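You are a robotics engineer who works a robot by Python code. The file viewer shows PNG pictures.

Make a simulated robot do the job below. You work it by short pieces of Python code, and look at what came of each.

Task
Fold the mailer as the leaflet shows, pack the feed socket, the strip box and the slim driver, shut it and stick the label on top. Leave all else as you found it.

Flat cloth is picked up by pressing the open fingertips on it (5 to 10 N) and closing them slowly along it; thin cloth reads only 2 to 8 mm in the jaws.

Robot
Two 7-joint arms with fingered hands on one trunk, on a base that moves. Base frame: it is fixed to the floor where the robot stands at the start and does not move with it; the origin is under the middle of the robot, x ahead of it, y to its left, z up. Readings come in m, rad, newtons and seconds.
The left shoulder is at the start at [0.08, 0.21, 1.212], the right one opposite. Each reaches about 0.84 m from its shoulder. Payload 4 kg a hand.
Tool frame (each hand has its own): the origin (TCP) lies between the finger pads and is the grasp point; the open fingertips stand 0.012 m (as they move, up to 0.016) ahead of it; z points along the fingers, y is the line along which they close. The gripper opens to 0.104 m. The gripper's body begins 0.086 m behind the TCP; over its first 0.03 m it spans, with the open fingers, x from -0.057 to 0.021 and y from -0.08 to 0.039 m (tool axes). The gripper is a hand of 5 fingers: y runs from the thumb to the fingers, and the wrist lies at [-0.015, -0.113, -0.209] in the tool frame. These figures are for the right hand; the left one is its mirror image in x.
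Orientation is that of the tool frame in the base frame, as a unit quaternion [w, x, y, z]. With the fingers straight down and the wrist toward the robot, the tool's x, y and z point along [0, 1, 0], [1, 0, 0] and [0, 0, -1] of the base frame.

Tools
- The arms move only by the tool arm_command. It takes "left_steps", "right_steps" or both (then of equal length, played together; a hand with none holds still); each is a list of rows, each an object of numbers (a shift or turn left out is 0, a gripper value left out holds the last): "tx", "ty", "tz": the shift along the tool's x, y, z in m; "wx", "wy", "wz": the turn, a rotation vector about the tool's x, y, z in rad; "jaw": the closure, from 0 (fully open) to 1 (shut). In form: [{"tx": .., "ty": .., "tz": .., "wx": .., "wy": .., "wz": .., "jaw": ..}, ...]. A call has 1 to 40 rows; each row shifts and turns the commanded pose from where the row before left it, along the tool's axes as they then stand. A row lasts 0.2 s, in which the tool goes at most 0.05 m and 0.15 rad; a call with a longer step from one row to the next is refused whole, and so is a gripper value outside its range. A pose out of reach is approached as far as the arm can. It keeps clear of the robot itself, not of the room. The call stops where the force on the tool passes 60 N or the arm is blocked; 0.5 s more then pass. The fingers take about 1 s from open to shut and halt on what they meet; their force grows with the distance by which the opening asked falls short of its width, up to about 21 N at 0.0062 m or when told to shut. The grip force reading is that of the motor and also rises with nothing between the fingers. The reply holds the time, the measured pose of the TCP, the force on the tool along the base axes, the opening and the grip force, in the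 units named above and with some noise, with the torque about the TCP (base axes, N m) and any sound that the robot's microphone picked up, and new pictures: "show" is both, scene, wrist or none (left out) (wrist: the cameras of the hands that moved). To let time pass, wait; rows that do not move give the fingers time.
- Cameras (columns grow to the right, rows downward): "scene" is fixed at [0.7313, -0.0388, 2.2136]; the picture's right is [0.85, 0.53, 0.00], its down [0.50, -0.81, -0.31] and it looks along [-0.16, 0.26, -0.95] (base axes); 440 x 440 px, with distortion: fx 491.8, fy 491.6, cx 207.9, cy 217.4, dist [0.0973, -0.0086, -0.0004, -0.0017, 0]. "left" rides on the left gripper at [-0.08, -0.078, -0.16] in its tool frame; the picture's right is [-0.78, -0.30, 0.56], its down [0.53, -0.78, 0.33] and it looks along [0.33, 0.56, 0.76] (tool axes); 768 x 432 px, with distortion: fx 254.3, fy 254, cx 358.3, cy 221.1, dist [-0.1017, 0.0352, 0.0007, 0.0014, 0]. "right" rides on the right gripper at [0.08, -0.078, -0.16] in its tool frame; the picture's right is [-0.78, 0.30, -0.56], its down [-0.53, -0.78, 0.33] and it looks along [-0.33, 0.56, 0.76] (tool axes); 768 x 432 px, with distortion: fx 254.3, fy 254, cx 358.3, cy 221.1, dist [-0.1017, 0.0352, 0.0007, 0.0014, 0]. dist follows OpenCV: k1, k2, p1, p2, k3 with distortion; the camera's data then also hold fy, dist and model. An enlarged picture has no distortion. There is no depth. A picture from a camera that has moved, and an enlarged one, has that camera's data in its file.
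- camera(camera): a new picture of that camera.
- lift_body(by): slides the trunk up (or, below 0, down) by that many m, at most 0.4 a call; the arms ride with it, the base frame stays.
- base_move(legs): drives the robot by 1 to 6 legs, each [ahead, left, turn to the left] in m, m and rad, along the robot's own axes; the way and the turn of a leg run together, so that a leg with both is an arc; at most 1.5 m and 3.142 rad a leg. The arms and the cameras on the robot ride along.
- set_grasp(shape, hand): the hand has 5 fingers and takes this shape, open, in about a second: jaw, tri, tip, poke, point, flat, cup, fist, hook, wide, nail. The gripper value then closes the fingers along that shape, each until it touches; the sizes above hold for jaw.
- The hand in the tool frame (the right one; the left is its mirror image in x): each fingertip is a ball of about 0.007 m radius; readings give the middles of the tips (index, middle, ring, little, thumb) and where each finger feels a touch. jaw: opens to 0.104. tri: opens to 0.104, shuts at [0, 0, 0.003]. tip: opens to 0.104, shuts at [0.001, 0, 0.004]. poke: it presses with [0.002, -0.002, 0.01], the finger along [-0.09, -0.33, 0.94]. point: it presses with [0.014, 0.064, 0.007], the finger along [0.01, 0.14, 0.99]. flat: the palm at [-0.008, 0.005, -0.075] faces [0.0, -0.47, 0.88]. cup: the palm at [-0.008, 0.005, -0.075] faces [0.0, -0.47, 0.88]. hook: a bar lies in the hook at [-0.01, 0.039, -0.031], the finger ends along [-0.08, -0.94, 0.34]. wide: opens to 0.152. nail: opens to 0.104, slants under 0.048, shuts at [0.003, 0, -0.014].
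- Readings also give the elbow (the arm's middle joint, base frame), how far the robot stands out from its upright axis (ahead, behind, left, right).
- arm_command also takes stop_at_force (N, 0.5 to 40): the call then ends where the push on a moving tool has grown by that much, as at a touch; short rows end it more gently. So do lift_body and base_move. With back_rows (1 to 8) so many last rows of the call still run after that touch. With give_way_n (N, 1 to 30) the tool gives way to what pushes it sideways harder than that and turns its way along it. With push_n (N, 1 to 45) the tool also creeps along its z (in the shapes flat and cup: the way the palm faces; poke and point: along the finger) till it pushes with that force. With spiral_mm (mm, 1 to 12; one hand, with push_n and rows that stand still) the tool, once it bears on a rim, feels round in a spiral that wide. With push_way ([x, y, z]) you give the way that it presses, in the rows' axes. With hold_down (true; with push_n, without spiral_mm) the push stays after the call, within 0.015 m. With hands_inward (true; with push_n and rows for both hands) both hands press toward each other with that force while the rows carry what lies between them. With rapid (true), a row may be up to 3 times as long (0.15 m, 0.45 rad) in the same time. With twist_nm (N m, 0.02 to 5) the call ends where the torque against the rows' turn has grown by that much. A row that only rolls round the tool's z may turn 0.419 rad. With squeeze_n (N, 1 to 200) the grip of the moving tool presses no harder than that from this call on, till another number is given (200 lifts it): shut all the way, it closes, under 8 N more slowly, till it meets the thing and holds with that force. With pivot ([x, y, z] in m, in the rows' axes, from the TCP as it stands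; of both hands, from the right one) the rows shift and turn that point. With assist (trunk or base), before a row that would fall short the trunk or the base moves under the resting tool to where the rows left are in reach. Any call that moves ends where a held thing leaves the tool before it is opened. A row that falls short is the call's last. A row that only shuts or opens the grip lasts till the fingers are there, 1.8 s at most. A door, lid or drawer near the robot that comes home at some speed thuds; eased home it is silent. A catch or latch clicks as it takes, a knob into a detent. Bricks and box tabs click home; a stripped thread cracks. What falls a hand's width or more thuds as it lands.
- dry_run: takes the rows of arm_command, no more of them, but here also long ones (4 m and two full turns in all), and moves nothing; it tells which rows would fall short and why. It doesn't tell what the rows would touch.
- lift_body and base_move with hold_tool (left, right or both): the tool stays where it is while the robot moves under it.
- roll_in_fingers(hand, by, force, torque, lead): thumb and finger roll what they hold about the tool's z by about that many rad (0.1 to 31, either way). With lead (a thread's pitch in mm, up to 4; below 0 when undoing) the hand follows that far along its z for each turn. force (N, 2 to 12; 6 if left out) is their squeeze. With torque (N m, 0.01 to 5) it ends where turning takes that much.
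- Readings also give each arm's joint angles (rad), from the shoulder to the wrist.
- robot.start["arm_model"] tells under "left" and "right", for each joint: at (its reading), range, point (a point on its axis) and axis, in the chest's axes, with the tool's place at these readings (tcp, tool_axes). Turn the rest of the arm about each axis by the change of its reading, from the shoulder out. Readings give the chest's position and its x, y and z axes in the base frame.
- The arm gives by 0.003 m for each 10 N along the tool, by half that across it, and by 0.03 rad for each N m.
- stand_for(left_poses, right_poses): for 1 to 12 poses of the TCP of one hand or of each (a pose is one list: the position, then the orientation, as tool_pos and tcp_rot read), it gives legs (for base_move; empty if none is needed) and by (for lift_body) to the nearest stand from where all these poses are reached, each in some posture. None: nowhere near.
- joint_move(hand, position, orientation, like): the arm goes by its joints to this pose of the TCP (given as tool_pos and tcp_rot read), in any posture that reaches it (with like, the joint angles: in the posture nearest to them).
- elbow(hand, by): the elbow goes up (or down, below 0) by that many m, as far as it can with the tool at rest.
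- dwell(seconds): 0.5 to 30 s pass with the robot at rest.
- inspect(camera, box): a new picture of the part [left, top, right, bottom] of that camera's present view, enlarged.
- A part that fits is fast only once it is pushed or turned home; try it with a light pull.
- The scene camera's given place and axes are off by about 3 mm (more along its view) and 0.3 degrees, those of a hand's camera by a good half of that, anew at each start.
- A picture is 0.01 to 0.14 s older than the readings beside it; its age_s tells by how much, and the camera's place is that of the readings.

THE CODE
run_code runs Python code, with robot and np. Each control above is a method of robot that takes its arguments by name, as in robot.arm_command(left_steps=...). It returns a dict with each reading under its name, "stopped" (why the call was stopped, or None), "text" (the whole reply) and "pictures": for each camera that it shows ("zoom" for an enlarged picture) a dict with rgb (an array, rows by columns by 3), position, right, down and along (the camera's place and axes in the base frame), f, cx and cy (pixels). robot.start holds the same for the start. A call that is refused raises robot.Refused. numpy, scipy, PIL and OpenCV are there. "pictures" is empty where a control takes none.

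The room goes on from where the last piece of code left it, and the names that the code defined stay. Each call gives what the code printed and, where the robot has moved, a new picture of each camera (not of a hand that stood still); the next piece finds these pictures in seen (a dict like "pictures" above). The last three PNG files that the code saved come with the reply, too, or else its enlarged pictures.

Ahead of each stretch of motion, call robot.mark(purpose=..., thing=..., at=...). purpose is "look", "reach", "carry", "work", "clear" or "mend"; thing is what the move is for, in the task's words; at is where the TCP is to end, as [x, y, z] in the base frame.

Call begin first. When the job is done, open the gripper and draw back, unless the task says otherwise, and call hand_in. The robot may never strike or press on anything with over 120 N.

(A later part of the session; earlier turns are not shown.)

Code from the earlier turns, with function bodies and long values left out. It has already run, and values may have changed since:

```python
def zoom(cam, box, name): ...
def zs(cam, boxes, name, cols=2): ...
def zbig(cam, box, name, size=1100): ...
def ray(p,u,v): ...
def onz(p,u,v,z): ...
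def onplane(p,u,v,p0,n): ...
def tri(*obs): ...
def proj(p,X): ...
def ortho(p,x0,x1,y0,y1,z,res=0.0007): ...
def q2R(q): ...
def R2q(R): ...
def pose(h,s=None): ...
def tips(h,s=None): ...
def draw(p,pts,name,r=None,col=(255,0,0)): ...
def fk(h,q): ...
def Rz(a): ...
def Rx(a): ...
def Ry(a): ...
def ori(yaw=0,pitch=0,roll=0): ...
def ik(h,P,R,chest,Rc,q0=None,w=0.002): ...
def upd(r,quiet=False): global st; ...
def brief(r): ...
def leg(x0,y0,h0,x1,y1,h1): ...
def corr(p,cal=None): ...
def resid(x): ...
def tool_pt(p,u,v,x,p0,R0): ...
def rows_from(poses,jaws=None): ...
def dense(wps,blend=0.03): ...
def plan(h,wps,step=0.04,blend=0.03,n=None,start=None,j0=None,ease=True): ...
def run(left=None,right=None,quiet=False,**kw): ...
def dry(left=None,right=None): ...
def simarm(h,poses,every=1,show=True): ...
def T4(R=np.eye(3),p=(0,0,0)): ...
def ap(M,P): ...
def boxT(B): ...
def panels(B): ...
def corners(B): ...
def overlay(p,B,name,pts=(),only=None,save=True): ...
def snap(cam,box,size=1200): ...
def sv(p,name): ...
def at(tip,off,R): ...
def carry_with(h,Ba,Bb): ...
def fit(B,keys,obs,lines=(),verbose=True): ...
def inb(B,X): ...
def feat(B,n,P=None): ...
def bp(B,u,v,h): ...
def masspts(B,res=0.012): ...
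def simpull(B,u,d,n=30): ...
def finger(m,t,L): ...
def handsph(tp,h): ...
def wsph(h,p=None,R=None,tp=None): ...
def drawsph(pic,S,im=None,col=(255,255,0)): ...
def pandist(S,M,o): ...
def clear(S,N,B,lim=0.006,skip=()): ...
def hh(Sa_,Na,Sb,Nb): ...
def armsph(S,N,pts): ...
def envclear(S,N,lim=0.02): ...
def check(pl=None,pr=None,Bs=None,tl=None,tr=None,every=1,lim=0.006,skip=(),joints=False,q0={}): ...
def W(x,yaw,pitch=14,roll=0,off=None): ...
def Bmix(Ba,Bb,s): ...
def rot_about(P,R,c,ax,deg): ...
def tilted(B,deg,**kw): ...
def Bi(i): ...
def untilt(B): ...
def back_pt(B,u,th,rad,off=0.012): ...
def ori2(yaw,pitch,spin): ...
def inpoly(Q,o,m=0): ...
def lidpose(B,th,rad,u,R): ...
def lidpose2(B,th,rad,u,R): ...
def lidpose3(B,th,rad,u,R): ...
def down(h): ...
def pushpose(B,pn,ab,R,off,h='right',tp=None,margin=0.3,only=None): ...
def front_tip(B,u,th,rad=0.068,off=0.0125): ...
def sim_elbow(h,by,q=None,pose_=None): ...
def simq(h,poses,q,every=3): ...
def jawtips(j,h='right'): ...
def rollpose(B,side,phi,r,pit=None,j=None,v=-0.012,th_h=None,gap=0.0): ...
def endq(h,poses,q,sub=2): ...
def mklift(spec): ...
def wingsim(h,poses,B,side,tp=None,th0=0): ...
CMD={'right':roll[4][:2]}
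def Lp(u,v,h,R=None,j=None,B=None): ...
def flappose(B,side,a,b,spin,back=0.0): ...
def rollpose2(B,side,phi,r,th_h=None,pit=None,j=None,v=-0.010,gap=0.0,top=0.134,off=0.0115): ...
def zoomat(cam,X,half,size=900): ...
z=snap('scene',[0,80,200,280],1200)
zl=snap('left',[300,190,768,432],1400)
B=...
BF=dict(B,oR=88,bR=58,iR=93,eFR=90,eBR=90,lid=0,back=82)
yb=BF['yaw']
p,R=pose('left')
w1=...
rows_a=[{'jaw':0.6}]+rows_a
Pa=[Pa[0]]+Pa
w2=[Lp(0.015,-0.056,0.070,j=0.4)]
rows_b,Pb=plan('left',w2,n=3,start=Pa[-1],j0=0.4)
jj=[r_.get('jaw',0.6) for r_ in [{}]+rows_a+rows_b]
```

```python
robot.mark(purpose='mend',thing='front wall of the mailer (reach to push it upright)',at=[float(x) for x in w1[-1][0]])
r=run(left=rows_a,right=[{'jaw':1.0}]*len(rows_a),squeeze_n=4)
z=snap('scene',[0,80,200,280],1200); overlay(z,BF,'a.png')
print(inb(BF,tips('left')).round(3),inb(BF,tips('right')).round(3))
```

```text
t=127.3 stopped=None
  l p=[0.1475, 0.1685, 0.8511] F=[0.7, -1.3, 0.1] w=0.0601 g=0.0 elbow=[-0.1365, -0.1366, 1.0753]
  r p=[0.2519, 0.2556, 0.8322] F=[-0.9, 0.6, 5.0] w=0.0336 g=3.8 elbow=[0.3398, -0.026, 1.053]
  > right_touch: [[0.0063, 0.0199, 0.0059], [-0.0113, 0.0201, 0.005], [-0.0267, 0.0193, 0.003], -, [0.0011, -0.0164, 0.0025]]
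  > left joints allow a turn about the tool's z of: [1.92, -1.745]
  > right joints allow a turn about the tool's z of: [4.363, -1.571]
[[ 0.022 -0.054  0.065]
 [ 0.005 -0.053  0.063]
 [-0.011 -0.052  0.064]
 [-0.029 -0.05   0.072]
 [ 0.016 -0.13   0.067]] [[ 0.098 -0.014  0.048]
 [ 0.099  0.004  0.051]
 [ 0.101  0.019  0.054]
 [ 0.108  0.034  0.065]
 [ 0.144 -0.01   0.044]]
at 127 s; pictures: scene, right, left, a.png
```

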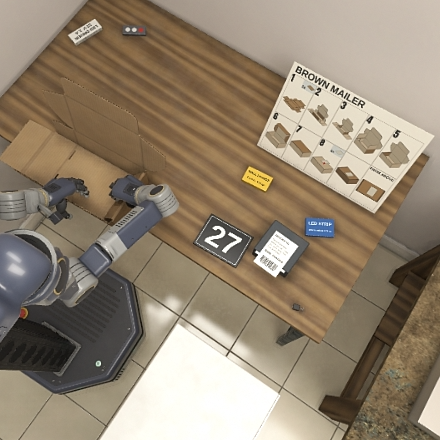

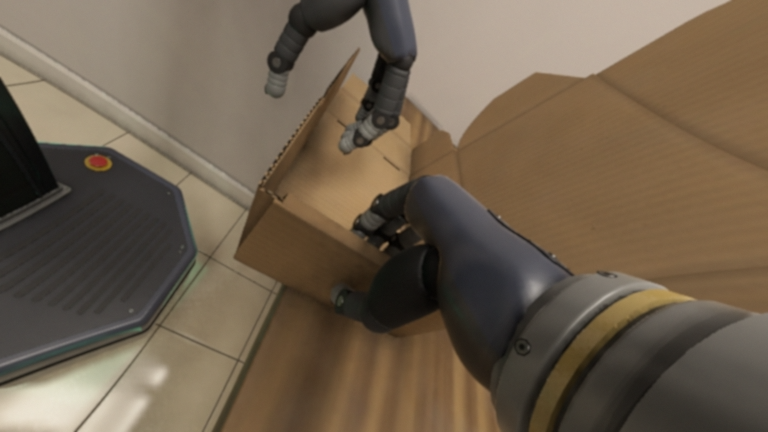

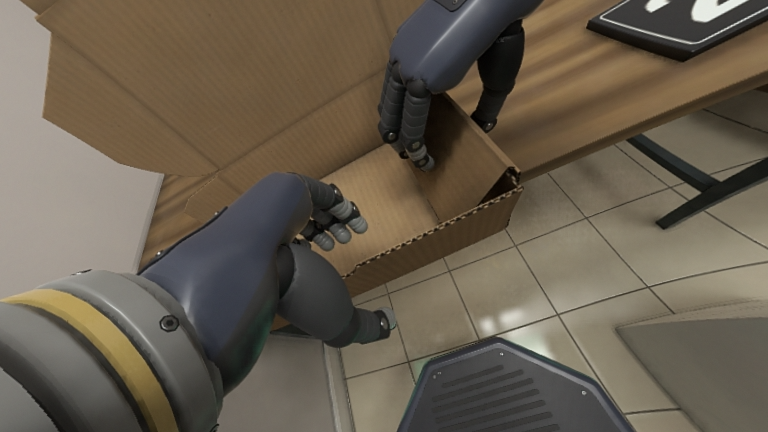

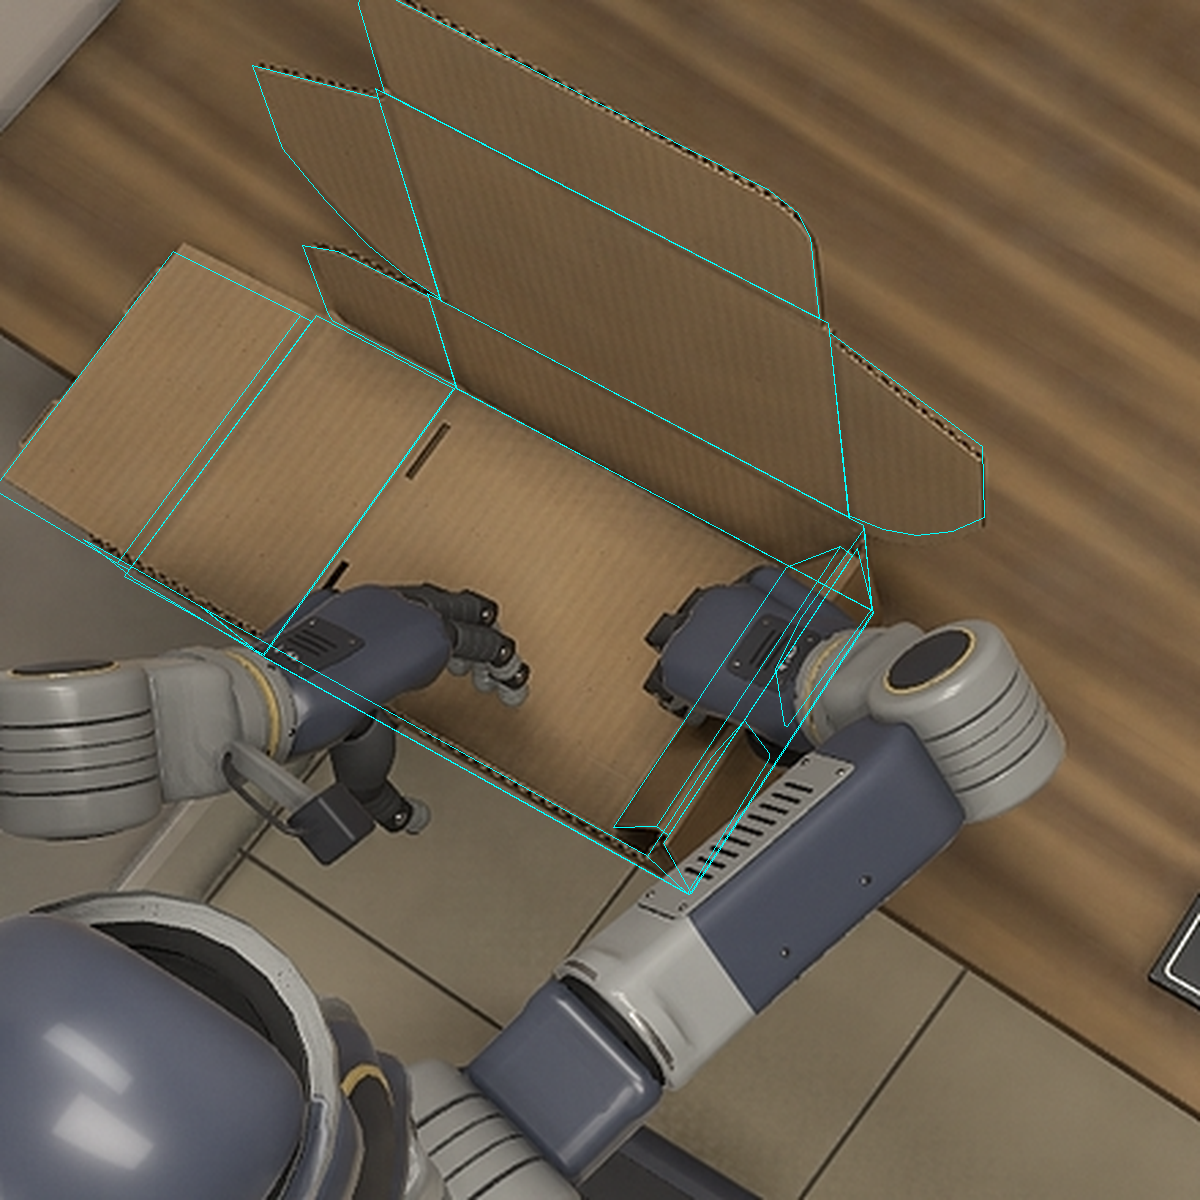

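```python
za=snap('left',[470,145,560,210],1200); sv(za,'a.png')
zl=snap('left',[330,90,560,300],1200)
B=fit(dict(BF),['x','y','yaw','back','front','lid'],[(z,'slotLfar',428,451),(z,'LtipFar',183,242),(z,'flapR.m',984,455),(z,'flapL.m',254,66),(z,'earBL.m',309,246),(z,'earFL.m',91,539),(z,'frontR.m',646,857),(z,'backR.m',860,535)])
overlay(zl,B,'b.png')
```

```text
{'x': 0.1292, 'y': 0.2631, 'yaw': 1.957, 'back': 88.1139, 'front': 83.3231, 'lid': -7.0327} res mm [-0.5 -1.1  0.5  0.7 -0.4 -0.   1.6  0.7 -1.3  0.2 -1.7 -1.5  0.5  0.5  1.2 -0.2]
at 127 s; pictures: a.png, b.png
```

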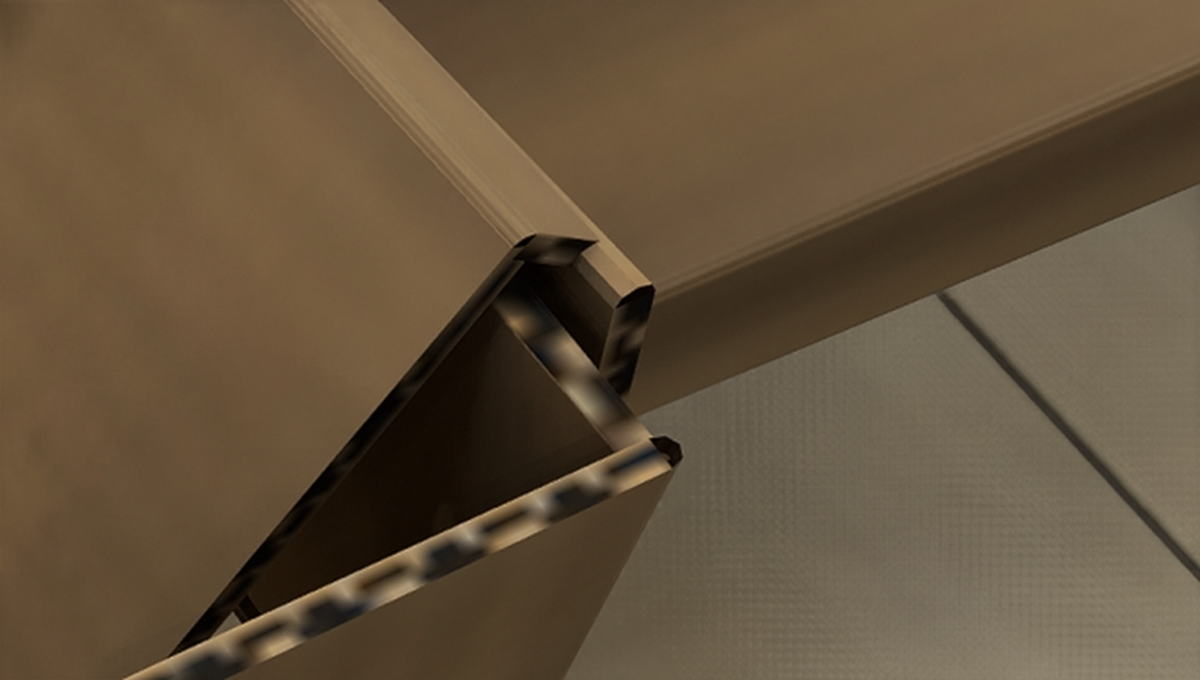

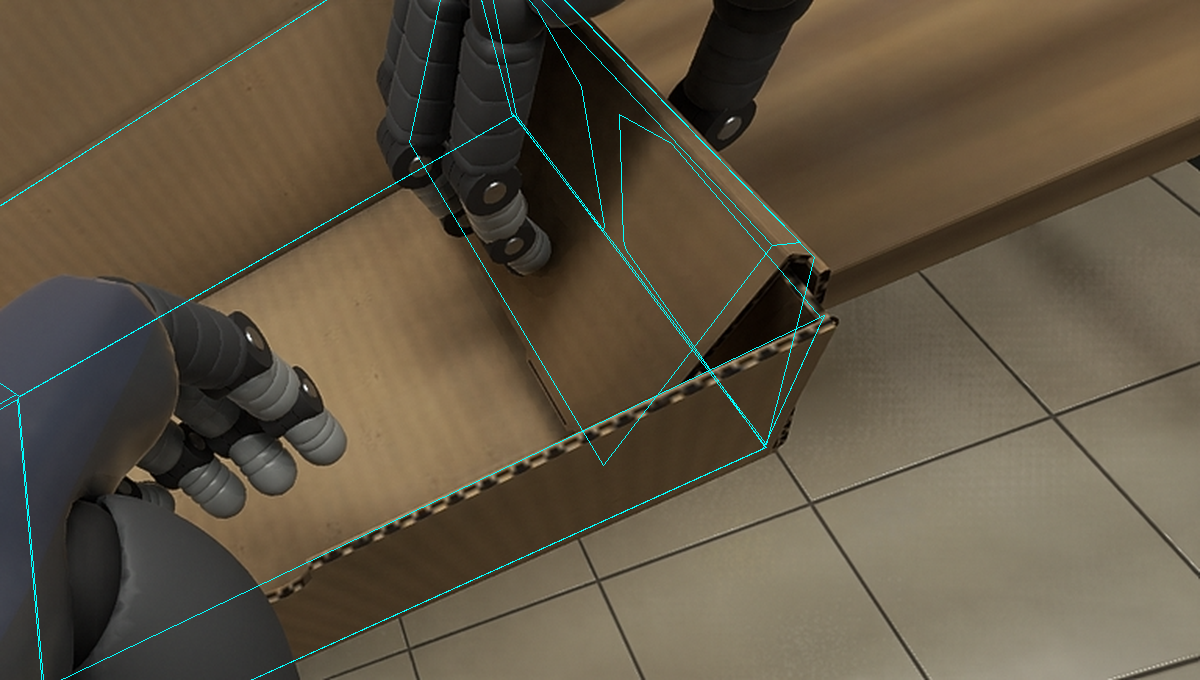

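```python
cl=corr(zl); ca=corr(za)
Mf=panels(B)['front'][0]
for uv in((305,565),(300,590),(270,600),(600,430),(835,322)): print(uv,inb(B,onplane(cl,*uv,ap(Mf,[0,0,-0.0015]),Mf[:3,2])).round(4))
T=boxT(B)
for nm,uv in dict(i_out=(527,236),i_in=(520,262),b_out=(598,240),b_in=(575,265),ear_in=(497,303),ear_out=(530,292),panel=(400,385)).items(): print(nm,inb(B,onplane(ca,*uv,bp(B,0,-0.083,0),T[:3,1])).round(4))
for nm,uv in dict(sh_in=(615,305),sh_out=(655,290),sh_top=(640,286)).items(): print(nm,inb(B,onplane(ca,*uv,bp(B,0,-0.0875,0),T[:3,1])).round(4))
print(inb(B,onplane(cl,778,450,bp(B,0,-0.0905,0),T[:3,1])).round(4))
```

```text
(305, 565) [ 0.0116 -0.1003  0.0885]
(300, 590) [ 0.0036 -0.0985  0.0732]
(270, 600) [-0.0034 -0.0988  0.0762]
(600, 430) [ 0.0819 -0.0999  0.0852]
(835, 322) [ 0.1322 -0.0996  0.0831]
i_out [ 0.1334 -0.083   0.0865]
i_in [ 0.1332 -0.083   0.0838]
b_out [ 0.1386 -0.083   0.0818]
b_in [ 0.1373 -0.083   0.0802]
ear_in [ 0.132  -0.083   0.0802]
ear_out [ 0.1343 -0.083   0.0796]
panel [ 0.1256 -0.083   0.0759]
sh_in [ 0.1369 -0.0875  0.0811]
sh_out [ 0.1396 -0.0875  0.0805]
sh_top [ 0.1385 -0.0875  0.0819]
[ 0.1336 -0.0905 -0.    ]
at 127 s; pictures: none, as the robot has not moved
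```

```python
BF=dict(B)
th=inb(BF,tips('left')[4]); print(th)
p,R=pose('left'); tgt=p+boxT(BF)[:3,:3]@np.array([0.026-th[0],-0.098-th[1],0.002])
rows,_=plan('left',[(tgt,R)],n=4)
robot.mark(purpose='work',thing='front wall of the mailer (push upright)',at=[float(x) for x in tgt])
r=run(left=rows+[{}]*2,stop_at_force=7)
print(inb(BF,tips('left')[4]))
zl=snap('left',[330,110,580,320],1200); overlay(zl,dict(BF,front=92),'b.png',only=['front','base'])
z=snap('scene',[0,80,200,280],1200); overlay(z,dict(BF,front=92),'a.png')
```

```text
[ 0.0162 -0.1343  0.0666]
t=129.7 stopped=None
  l p=[0.1535, 0.2043, 0.854] F=[-1.8, -2.7, 0.7] w=0.0633 g=0.0 elbow=[-0.114, -0.1194, 1.0623]
  r p=[0.2535, 0.2561, 0.8315] F=[-0.2, 1.7, 4.7] w=0.0329 g=4.1 elbow=[0.3398, -0.026, 1.053]
  > left_mean force: [-1.12, -2.61, 0.03]
  > left_touch: [-, -, -, -, [0.0, -0.0349, 0.0012]]
  > right_mean force: [-0.16, 1.58, 4.55]
  > right_touch: [[0.0059, 0.0197, 0.0068], [-0.0116, 0.0187, 0.0059], -, -, [0.0009, -0.0157, 0.0031]]
  > left joints allow a turn about the tool's z of: [3.142, -3.316]
[ 0.0222 -0.1006  0.0684]
at 130 s; pictures: scene, left, b.png, a.png
```

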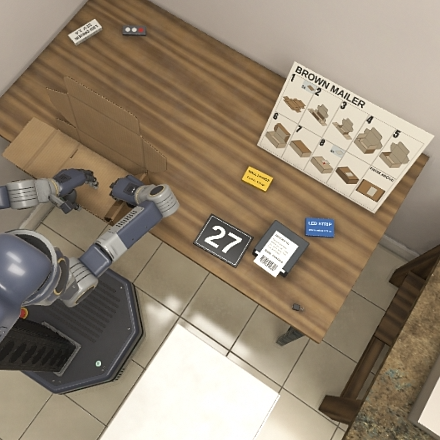

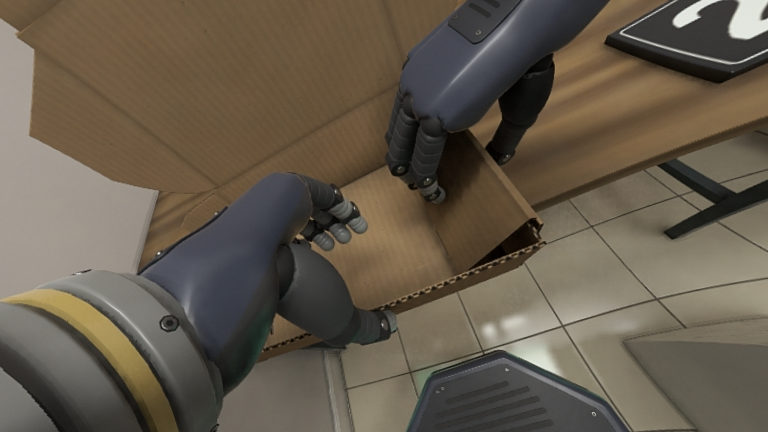

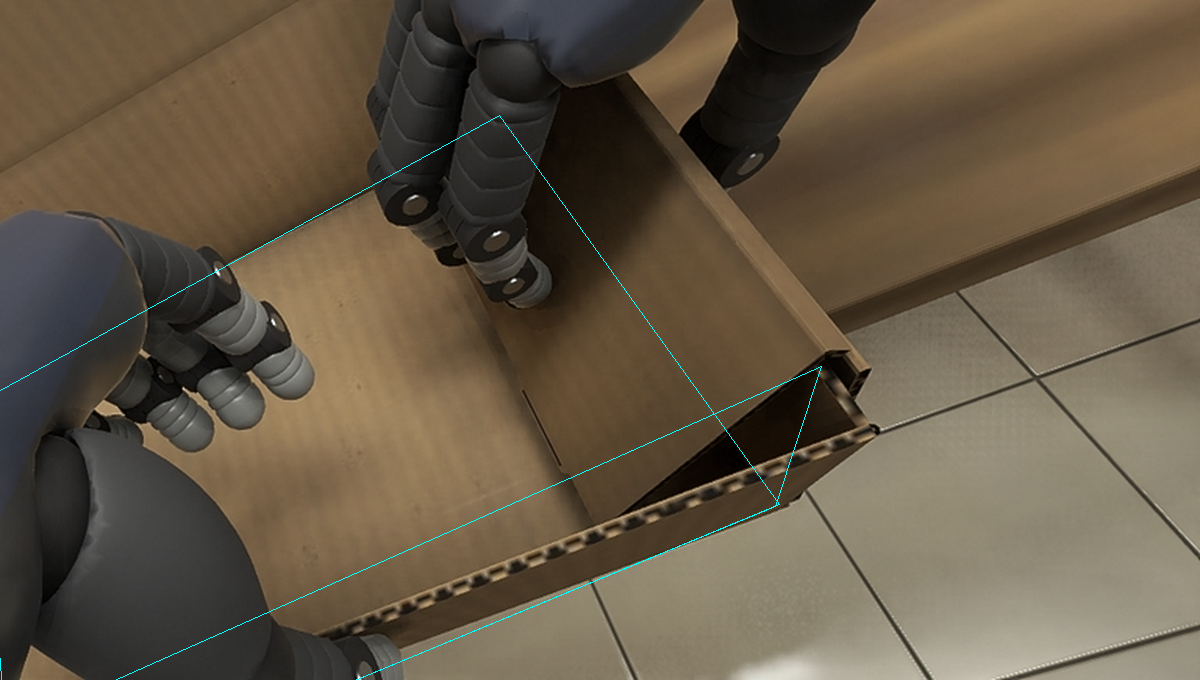

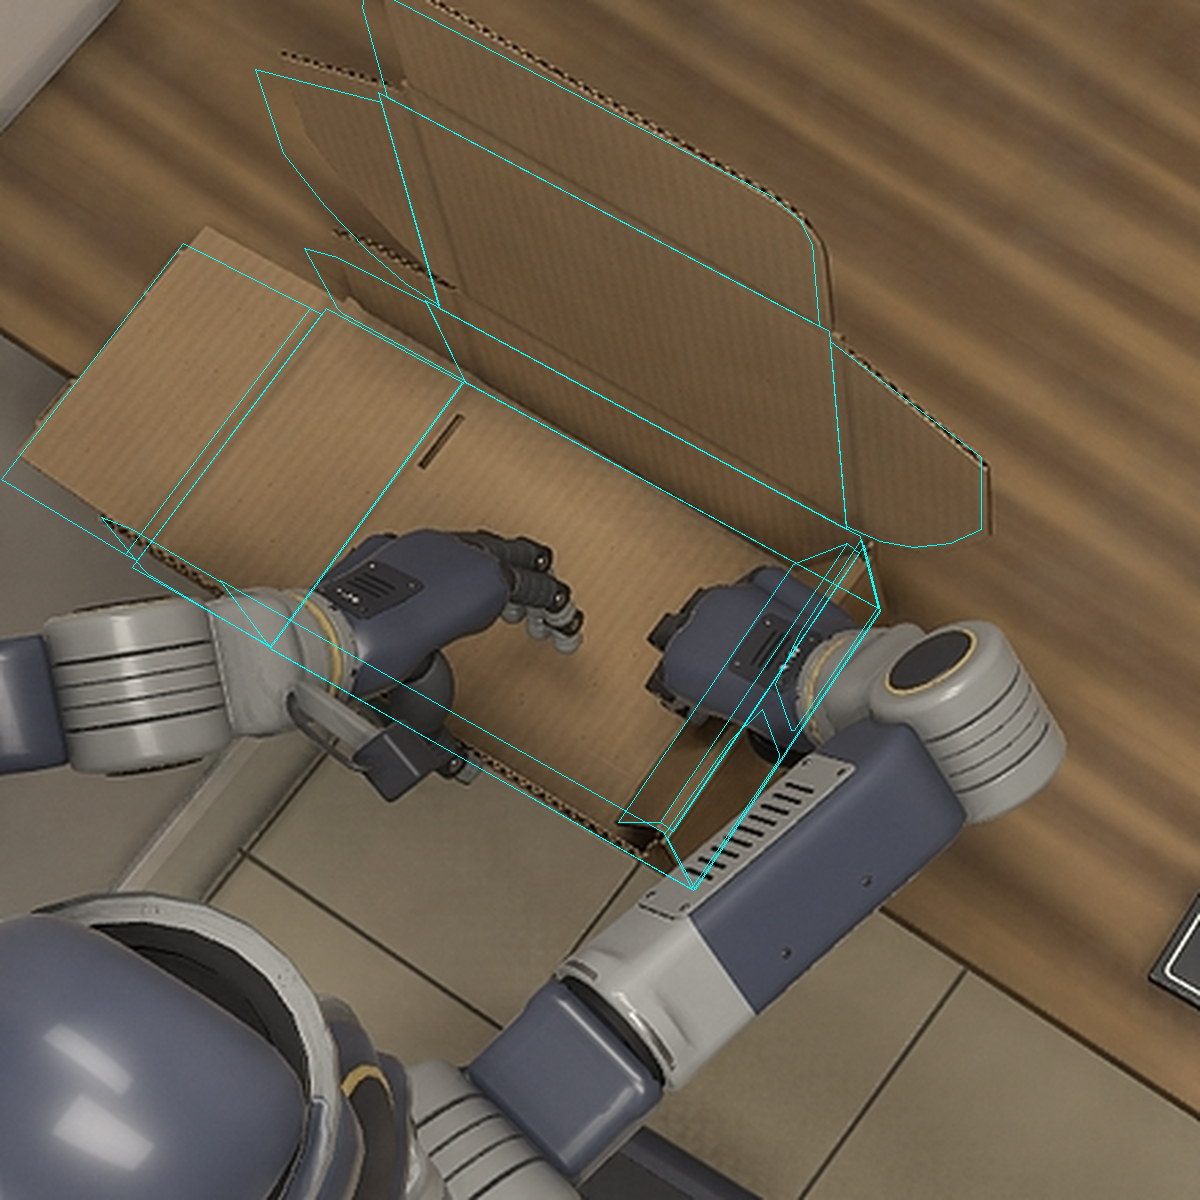

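```python
B=fit(dict(BF,lid=-2,back=84),['x','y','yaw','back','front'],[(z,'slotLfar',441,441),(z,'LtipFar',206,226),(z,'LtipNear',18,455),(z,'flapR.m',988,466),(z,'flapL.m',282,54),(z,'earBL.m',335,232),(z,'earFL.m',102,518),(z,'frontR.m',645,855),(z,'backR.m',871,544),(zl,'frontR.m',876,429)],[(zl,'frontL.m','frontR.m',400,610),(zl,'baseFL.o','baseFR.o',500,612),(zl,'baseFL.o','baseFR.o',780,506),(zl,'baseBL','baseBR',300,225)])
overlay(zl,B,'b.png',only=['front','base']); overlay(z,B,'a.png')
print(inb(B,tips('left')[4]),inb(B,tips('right')).round(4))
```

```text
{'x': 0.1313, 'y': 0.2667, 'yaw': -0.0697, 'back': 85.0835, 'front': 84.3832} res mm [ 0.4 -0.3  0.9  0.6  0.   1.1  1.1  0.4 -0.3  0.9 -1.4 -1.1 -0.5 -1.3  0.2  0.3  2.4 -4.7 -1.8  0.5  0.3  1.   1.3 -1.5]
[ 0.0236 -0.1034  0.0684] [[ 0.0968 -0.0172  0.0477]
 [ 0.0973  0.0011  0.0506]
 [ 0.098   0.016   0.0534]
 [ 0.1046  0.0311  0.0642]
 [ 0.1436 -0.011   0.0418]]
at 130 s; pictures: b.png, a.png
```

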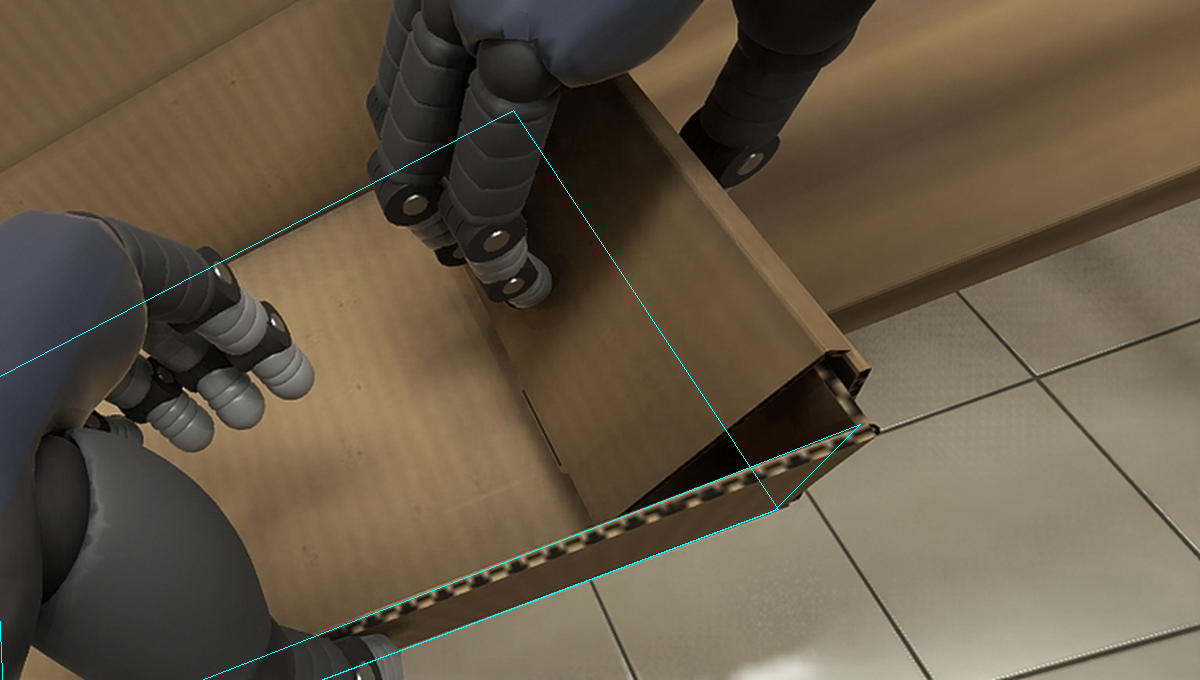

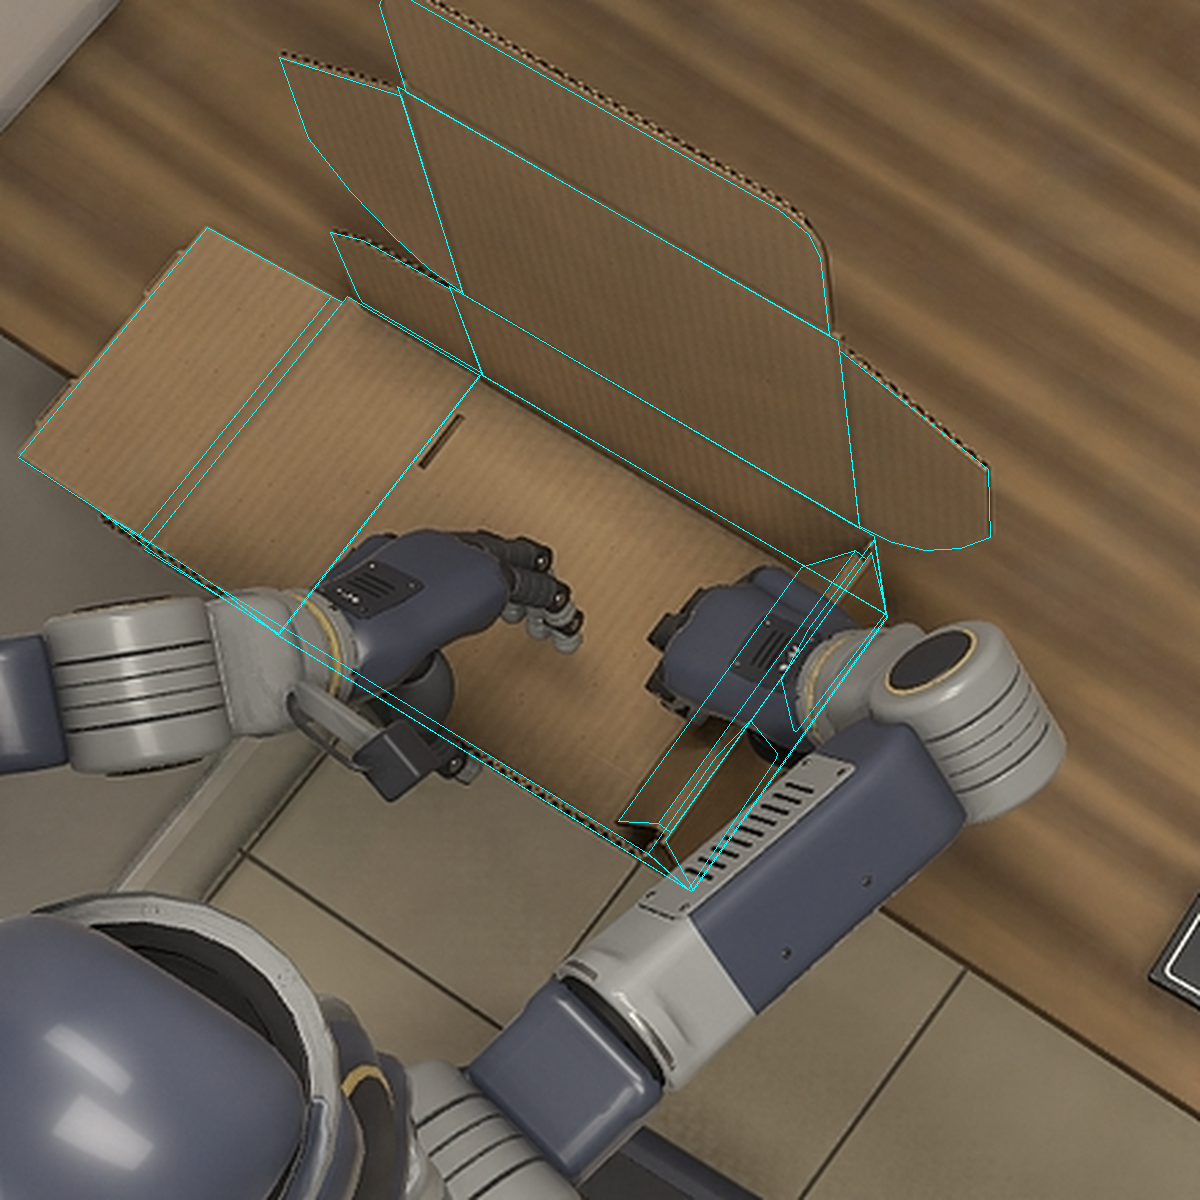

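```python
BF=dict(B); yb=BF['yaw']
def pinch(B,side,f,t,v=-0.010):
    sg=1 if side=='R' else -1; h='right' if side=='R' else 'left'
    d=np.array(f)-np.array(t); pit=np.degrees(np.arctan2(d[1],-d[0])); j=float(np.clip((0.119-np.linalg.norm(d))/0.104,0,1))
    R=ori(sg*90+B['yaw'],pit); tp=jawtips(j,h)
    return at(bp(B,sg*f[0],v,f[1]),[0,tp[1,1],tp[1,2]],R),R,j
w=[pinch(BF,'R',(0.089,0.060),(0.143,0.048)),pinch(BF,'R',(0.0826,0.073),(0.143,0.055))]
rowsR,PR=plan('right',w,n=5,blend=0.003,j0=0.68)
p,R=pose('left'); tgt=p+boxT(BF)[:3,1]*0.0085
rowsL,_=plan('left',[(tgt,R)],n=3)
print([round(x['jaw'],2) for x in rowsR],inb(BF,w[-1][0]))
robot.mark(purpose='mend',thing='front wall of the mailer (push upright with the fold eased)',at=[float(x) for x in tgt])
r=run(left=[{}]*7+rowsL+[{}]*2,right=rowsR); CMD['right']=w[-1][:2]
print(inb(BF,tips('left')[4]),inb(BF,tips('right')).round(4))
zl=snap('left',[330,110,580,320],1200); overlay(zl,dict(BF,front=91),'b.png',only=['front','base'])
z=snap('scene',[0,80,200,280],1200); overlay(z,dict(BF,front=91),'a.png')
```

```text
[0.66, 0.62, 0.59, 0.55, 0.54] [ 0.1135 -0.01    0.068 ]
t=132.7 stopped=None
  l p=[0.1547, 0.2139, 0.8544] F=[0.8, -0.9, 0.7] w=0.0625 g=0.1 elbow=[-0.1077, -0.1158, 1.0626]
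  r p=[0.2447, 0.2551, 0.848] F=[0.3, 0.2, 0.3] w=0.0463 g=0.4 elbow=[0.3366, -0.0198, 1.0529]
  > left_mean force: [0.1, -0.65, 0.4]
  > left_touch: [-, -, -, -, [0.0003, -0.0328, 0.0031]]
  > right_mean force: [0.48, 0.12, 0.48]
  > right_touch: [[0.0057, 0.0256, 0.0077], -, -, -, [0.0001, -0.0232, 0.0042]]
  > left joints allow a turn about the tool's z of: [3.665, -3.142]
  > right joints allow a turn about the tool's z of: [4.014, -1.571]
[ 0.026  -0.0924  0.0686] [[ 0.0831 -0.017   0.0697]
 [ 0.0831 -0.0004  0.0702]
 [ 0.0877  0.0156  0.0732]
 [ 0.0896  0.0314  0.0847]
 [ 0.142  -0.012   0.0554]]
at 133 s; pictures: scene, right, left, b.png, a.png
```

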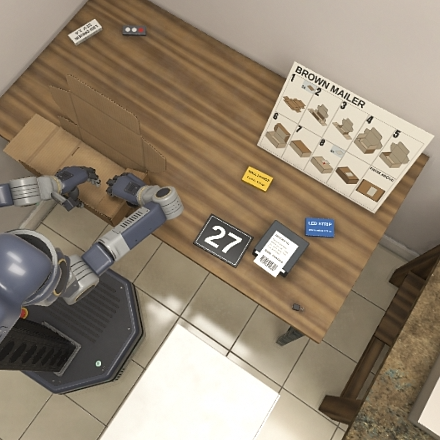

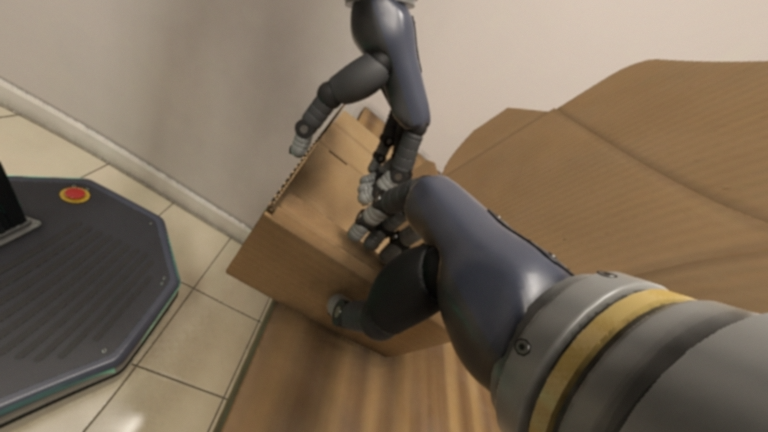

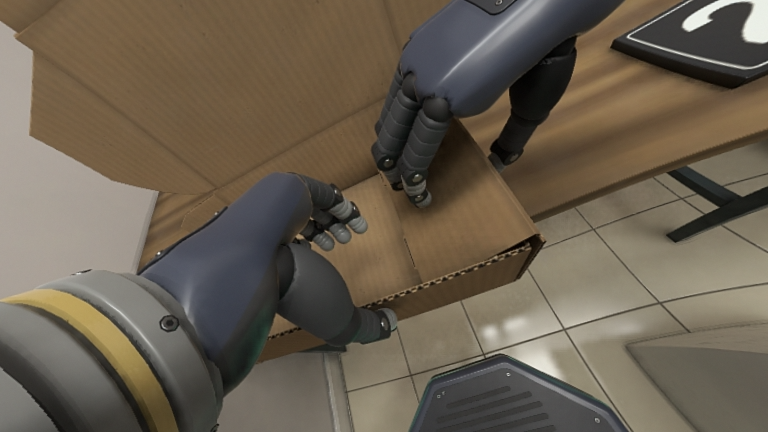

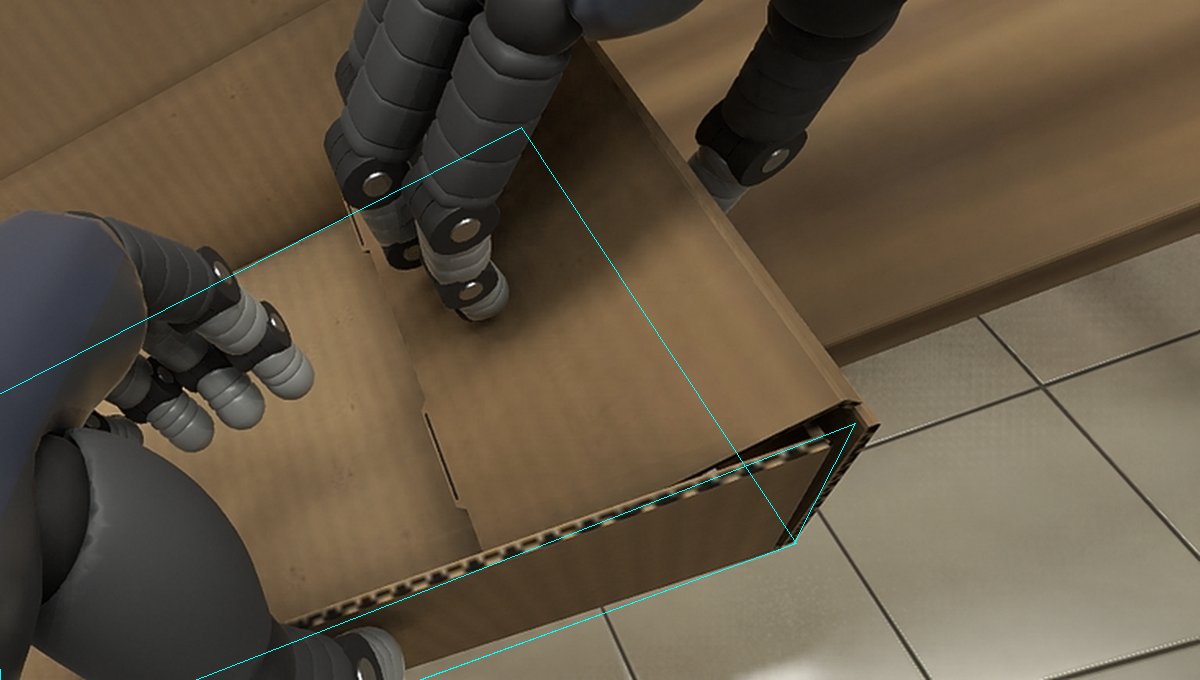

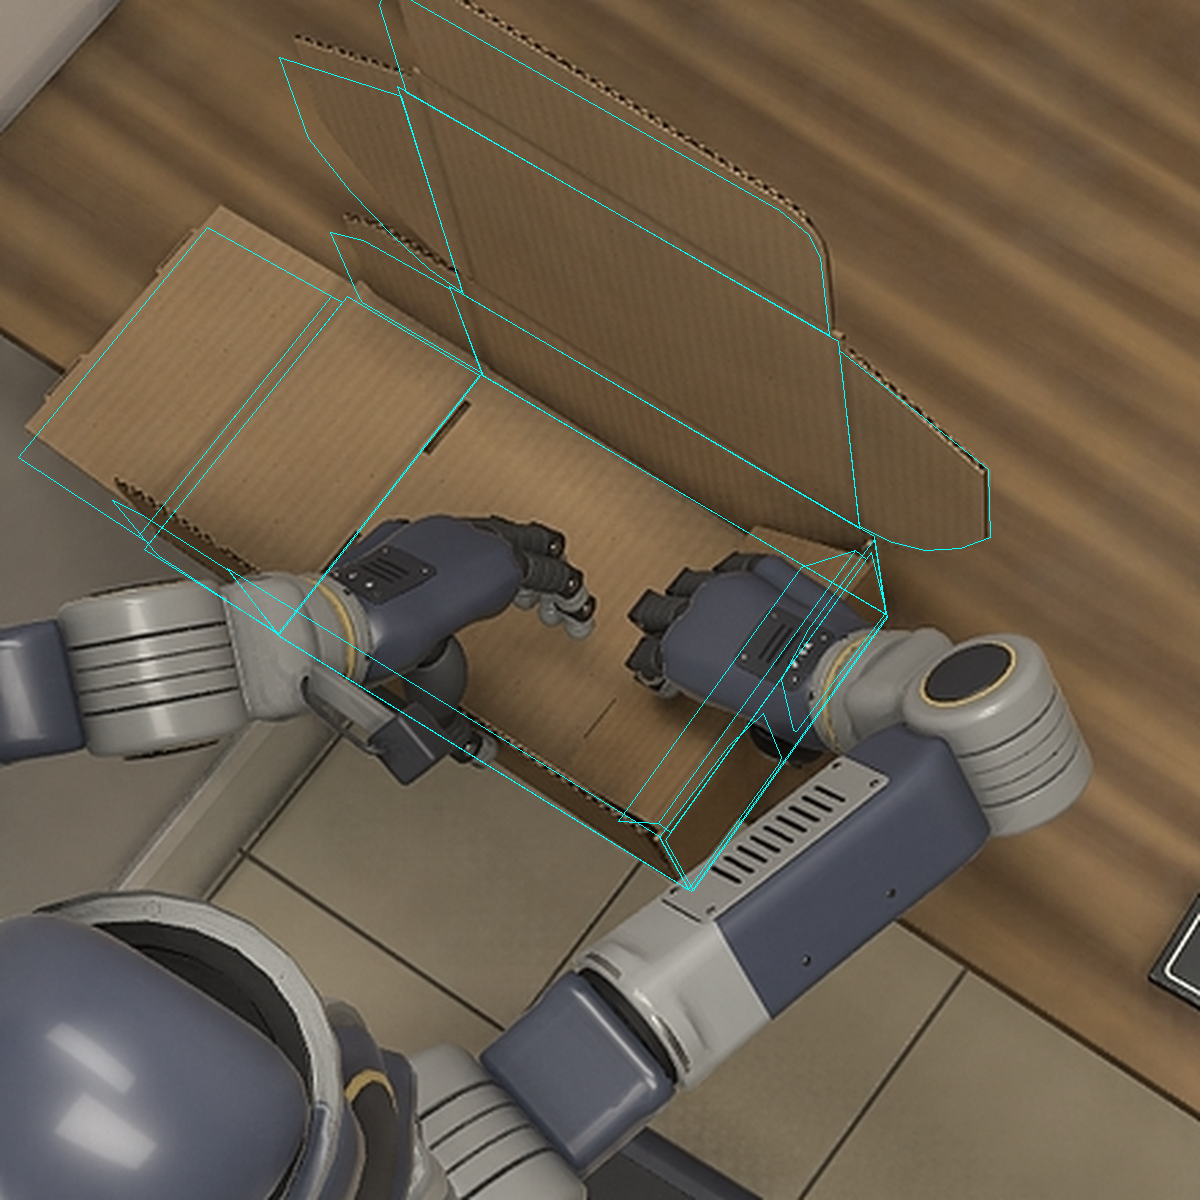

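```python
B=fit(dict(BF,front=91),['x','y','yaw','back','front'],[(z,'slotLfar',447,428),(z,'LtipFar',219,206),(z,'LtipNear',25,429),(z,'flapR.m',988,470),(z,'flapL.m',296,38),(z,'earBL.m',346,215),(z,'earFL.m',116,481),(z,'frontR.m',657,835),(z,'backR.m',871,541),(zl,'frontR.m',830,442)],[(zl,'frontL.m','frontR.m',400,590),(zl,'baseFL.o','baseFR.o',450,653),(zl,'baseFL.o','baseFR.o',775,550),(zl,'baseBL','baseBR',300,238)])
BF=dict(B,oR=87,bR=50,iR=75); yb=BF['yaw']; RL=ori(yb,0,-11)
pf,Rf=flappose(BF,'L',0.113,0.05,25)
c=inb(BF,pose('left')[0])
w3=[Lp(c[0],c[1]-0.012,0.075,j=0.4),Lp(c[0]-0.01,c[1]-0.016,0.118,j=0.4),(bp(BF,-0.175,0.0,0.25),ori(yb,-4,-20),0.4),(flappose(BF,'L',0.113,0.05,25,0.068)[0]+[0,-0.004,0],Rf,0.45),(pf,Rf,0.55)]
rows_b,Pb=plan('left',w3,step=0.045,blend=0.02)
jj=[r_.get('jaw',0.4) for r_ in [{}]+rows_b]
qq=check(pl=Pb,Bs=BF,tl=lambda i:jawtips(jj[i],'left'),joints=True,lim=0.012,skip=('oR','bR','eFR','eBR'),every=1)
t=dry(left=rows_b)
```

```text
{'x': 0.1281, 'y': 0.2707, 'yaw': -1.8547, 'back': 84.953, 'front': 91.3145} res mm [ 0.6 -0.3  1.8  1.   0.7  1.6  0.3  0.2 -0.1  0.8 -0.8 -0.3 -0.4 -0.2 -4.6 -1.7  2.2 -3.3 -0.9  0.   0.5  1.9  0.8 -1.3]
0 idx-mid 26  | L: front/thumb(out)-7 front/thumbtip(out)-6  [-0.8  -0.2   0.01  1.69 -0.42 -0.95  1.04] | R: iR/idx(out)8 iR/idxtip(out)-8 iR/mid(out)10 iR/midtip(out)-7 iR/ring(out)9 iR/ringtip(out)-7 iR/littip(out)2 iR/thenar(in)11 iR/thumb(in)11  
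1 idx-mid 25  | L: front/thumb(out)1 front/thumbtip(out)2  [-0.81 -0.23  0.02  1.72 -0.4  -0.93  0.99]
2 idx-mid 31  | L:   [-0.81 -0.27  0.04  1.84 -0.34 -1.    0.9 ]
3 idxtip-mid 62  | L:   [-0.78 -0.3   0.14  1.97 -0.19 -1.04  0.73]
4 idxtip-mid 100  | L:   [-0.74 -0.3   0.29  2.04  0.01 -1.09  0.52]
5 idxtip-mid 141  | L:   [-0.68 -0.26  0.45  2.08  0.2  -1.19  0.31]
6 idxtip-mid 183  | L:   [-0.59 -0.16  0.6   2.09  0.35 -1.34  0.11]
7 idxtip-mid 225  | L:   [-0.48 -0.    0.71  2.07  0.42 -1.54 -0.07]
8 elbow-elbow 250  | L:   [-0.34  0.21  0.75  1.98  0.39 -1.72 -0.22]
9 elbow-elbow 246  | L:   [-0.25  0.39  0.72  1.81  0.31 -1.75 -0.26]
10 elbow-elbow 256  | L:   [-0.18  0.54  0.68  1.62  0.25 -1.73 -0.28]
11 elbow-elbow 253  | L:   [-0.2   0.53  0.69  1.53  0.25 -1.63 -0.28]
12 elbow-elbow 247  | L:   [-0.24  0.48  0.69  1.51  0.27 -1.56 -0.27]
13 elbow-elbow 245  | L:   [-0.25  0.46  0.69  1.5   0.28 -1.52 -0.27]
every row is in reach
at 133 s; pictures: scene
```

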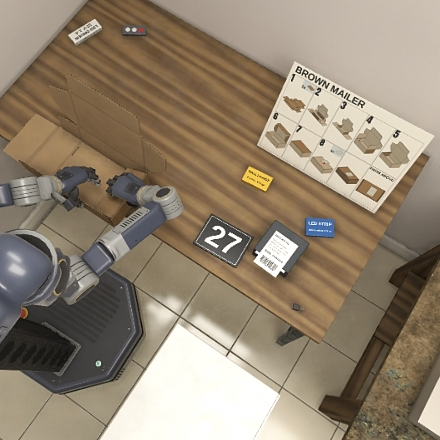

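```python
robot.mark(purpose='reach',thing='lid flap of the mailer (to hold the back wall upright)',at=[float(x) for x in pf])
r=run(left=rows_b)
z=snap('scene',[0,60,210,270],1200); overlay(z,BF,'a.png')
zr=snap('right',[200,100,380,300],1000); overlay(zr,BF,'b.png',only=['front','base','oR'])
```

```text
t=135.8 stopped=None
  l p=[-0.0392, 0.3885, 0.9829] F=[0.1, 0.8, -0.2] w=0.0467 g=0.1 elbow=[0.0033, 0.056, 1.0779]
  r p=[0.2449, 0.2552, 0.848] F=[-0.1, 0.0, 1.2] w=0.0445 g=0.8 elbow=[0.3356, -0.0184, 1.0566]
  > right_touch: [[0.0072, 0.026, 0.0079], -, [-0.027, 0.0221, 0.0033], -, [-0.0006, -0.0232, 0.0045]]
  > left joints allow a turn about the tool's z of: [1.92, -2.618]
at 136 s; pictures: scene, left, a.png, b.png
```

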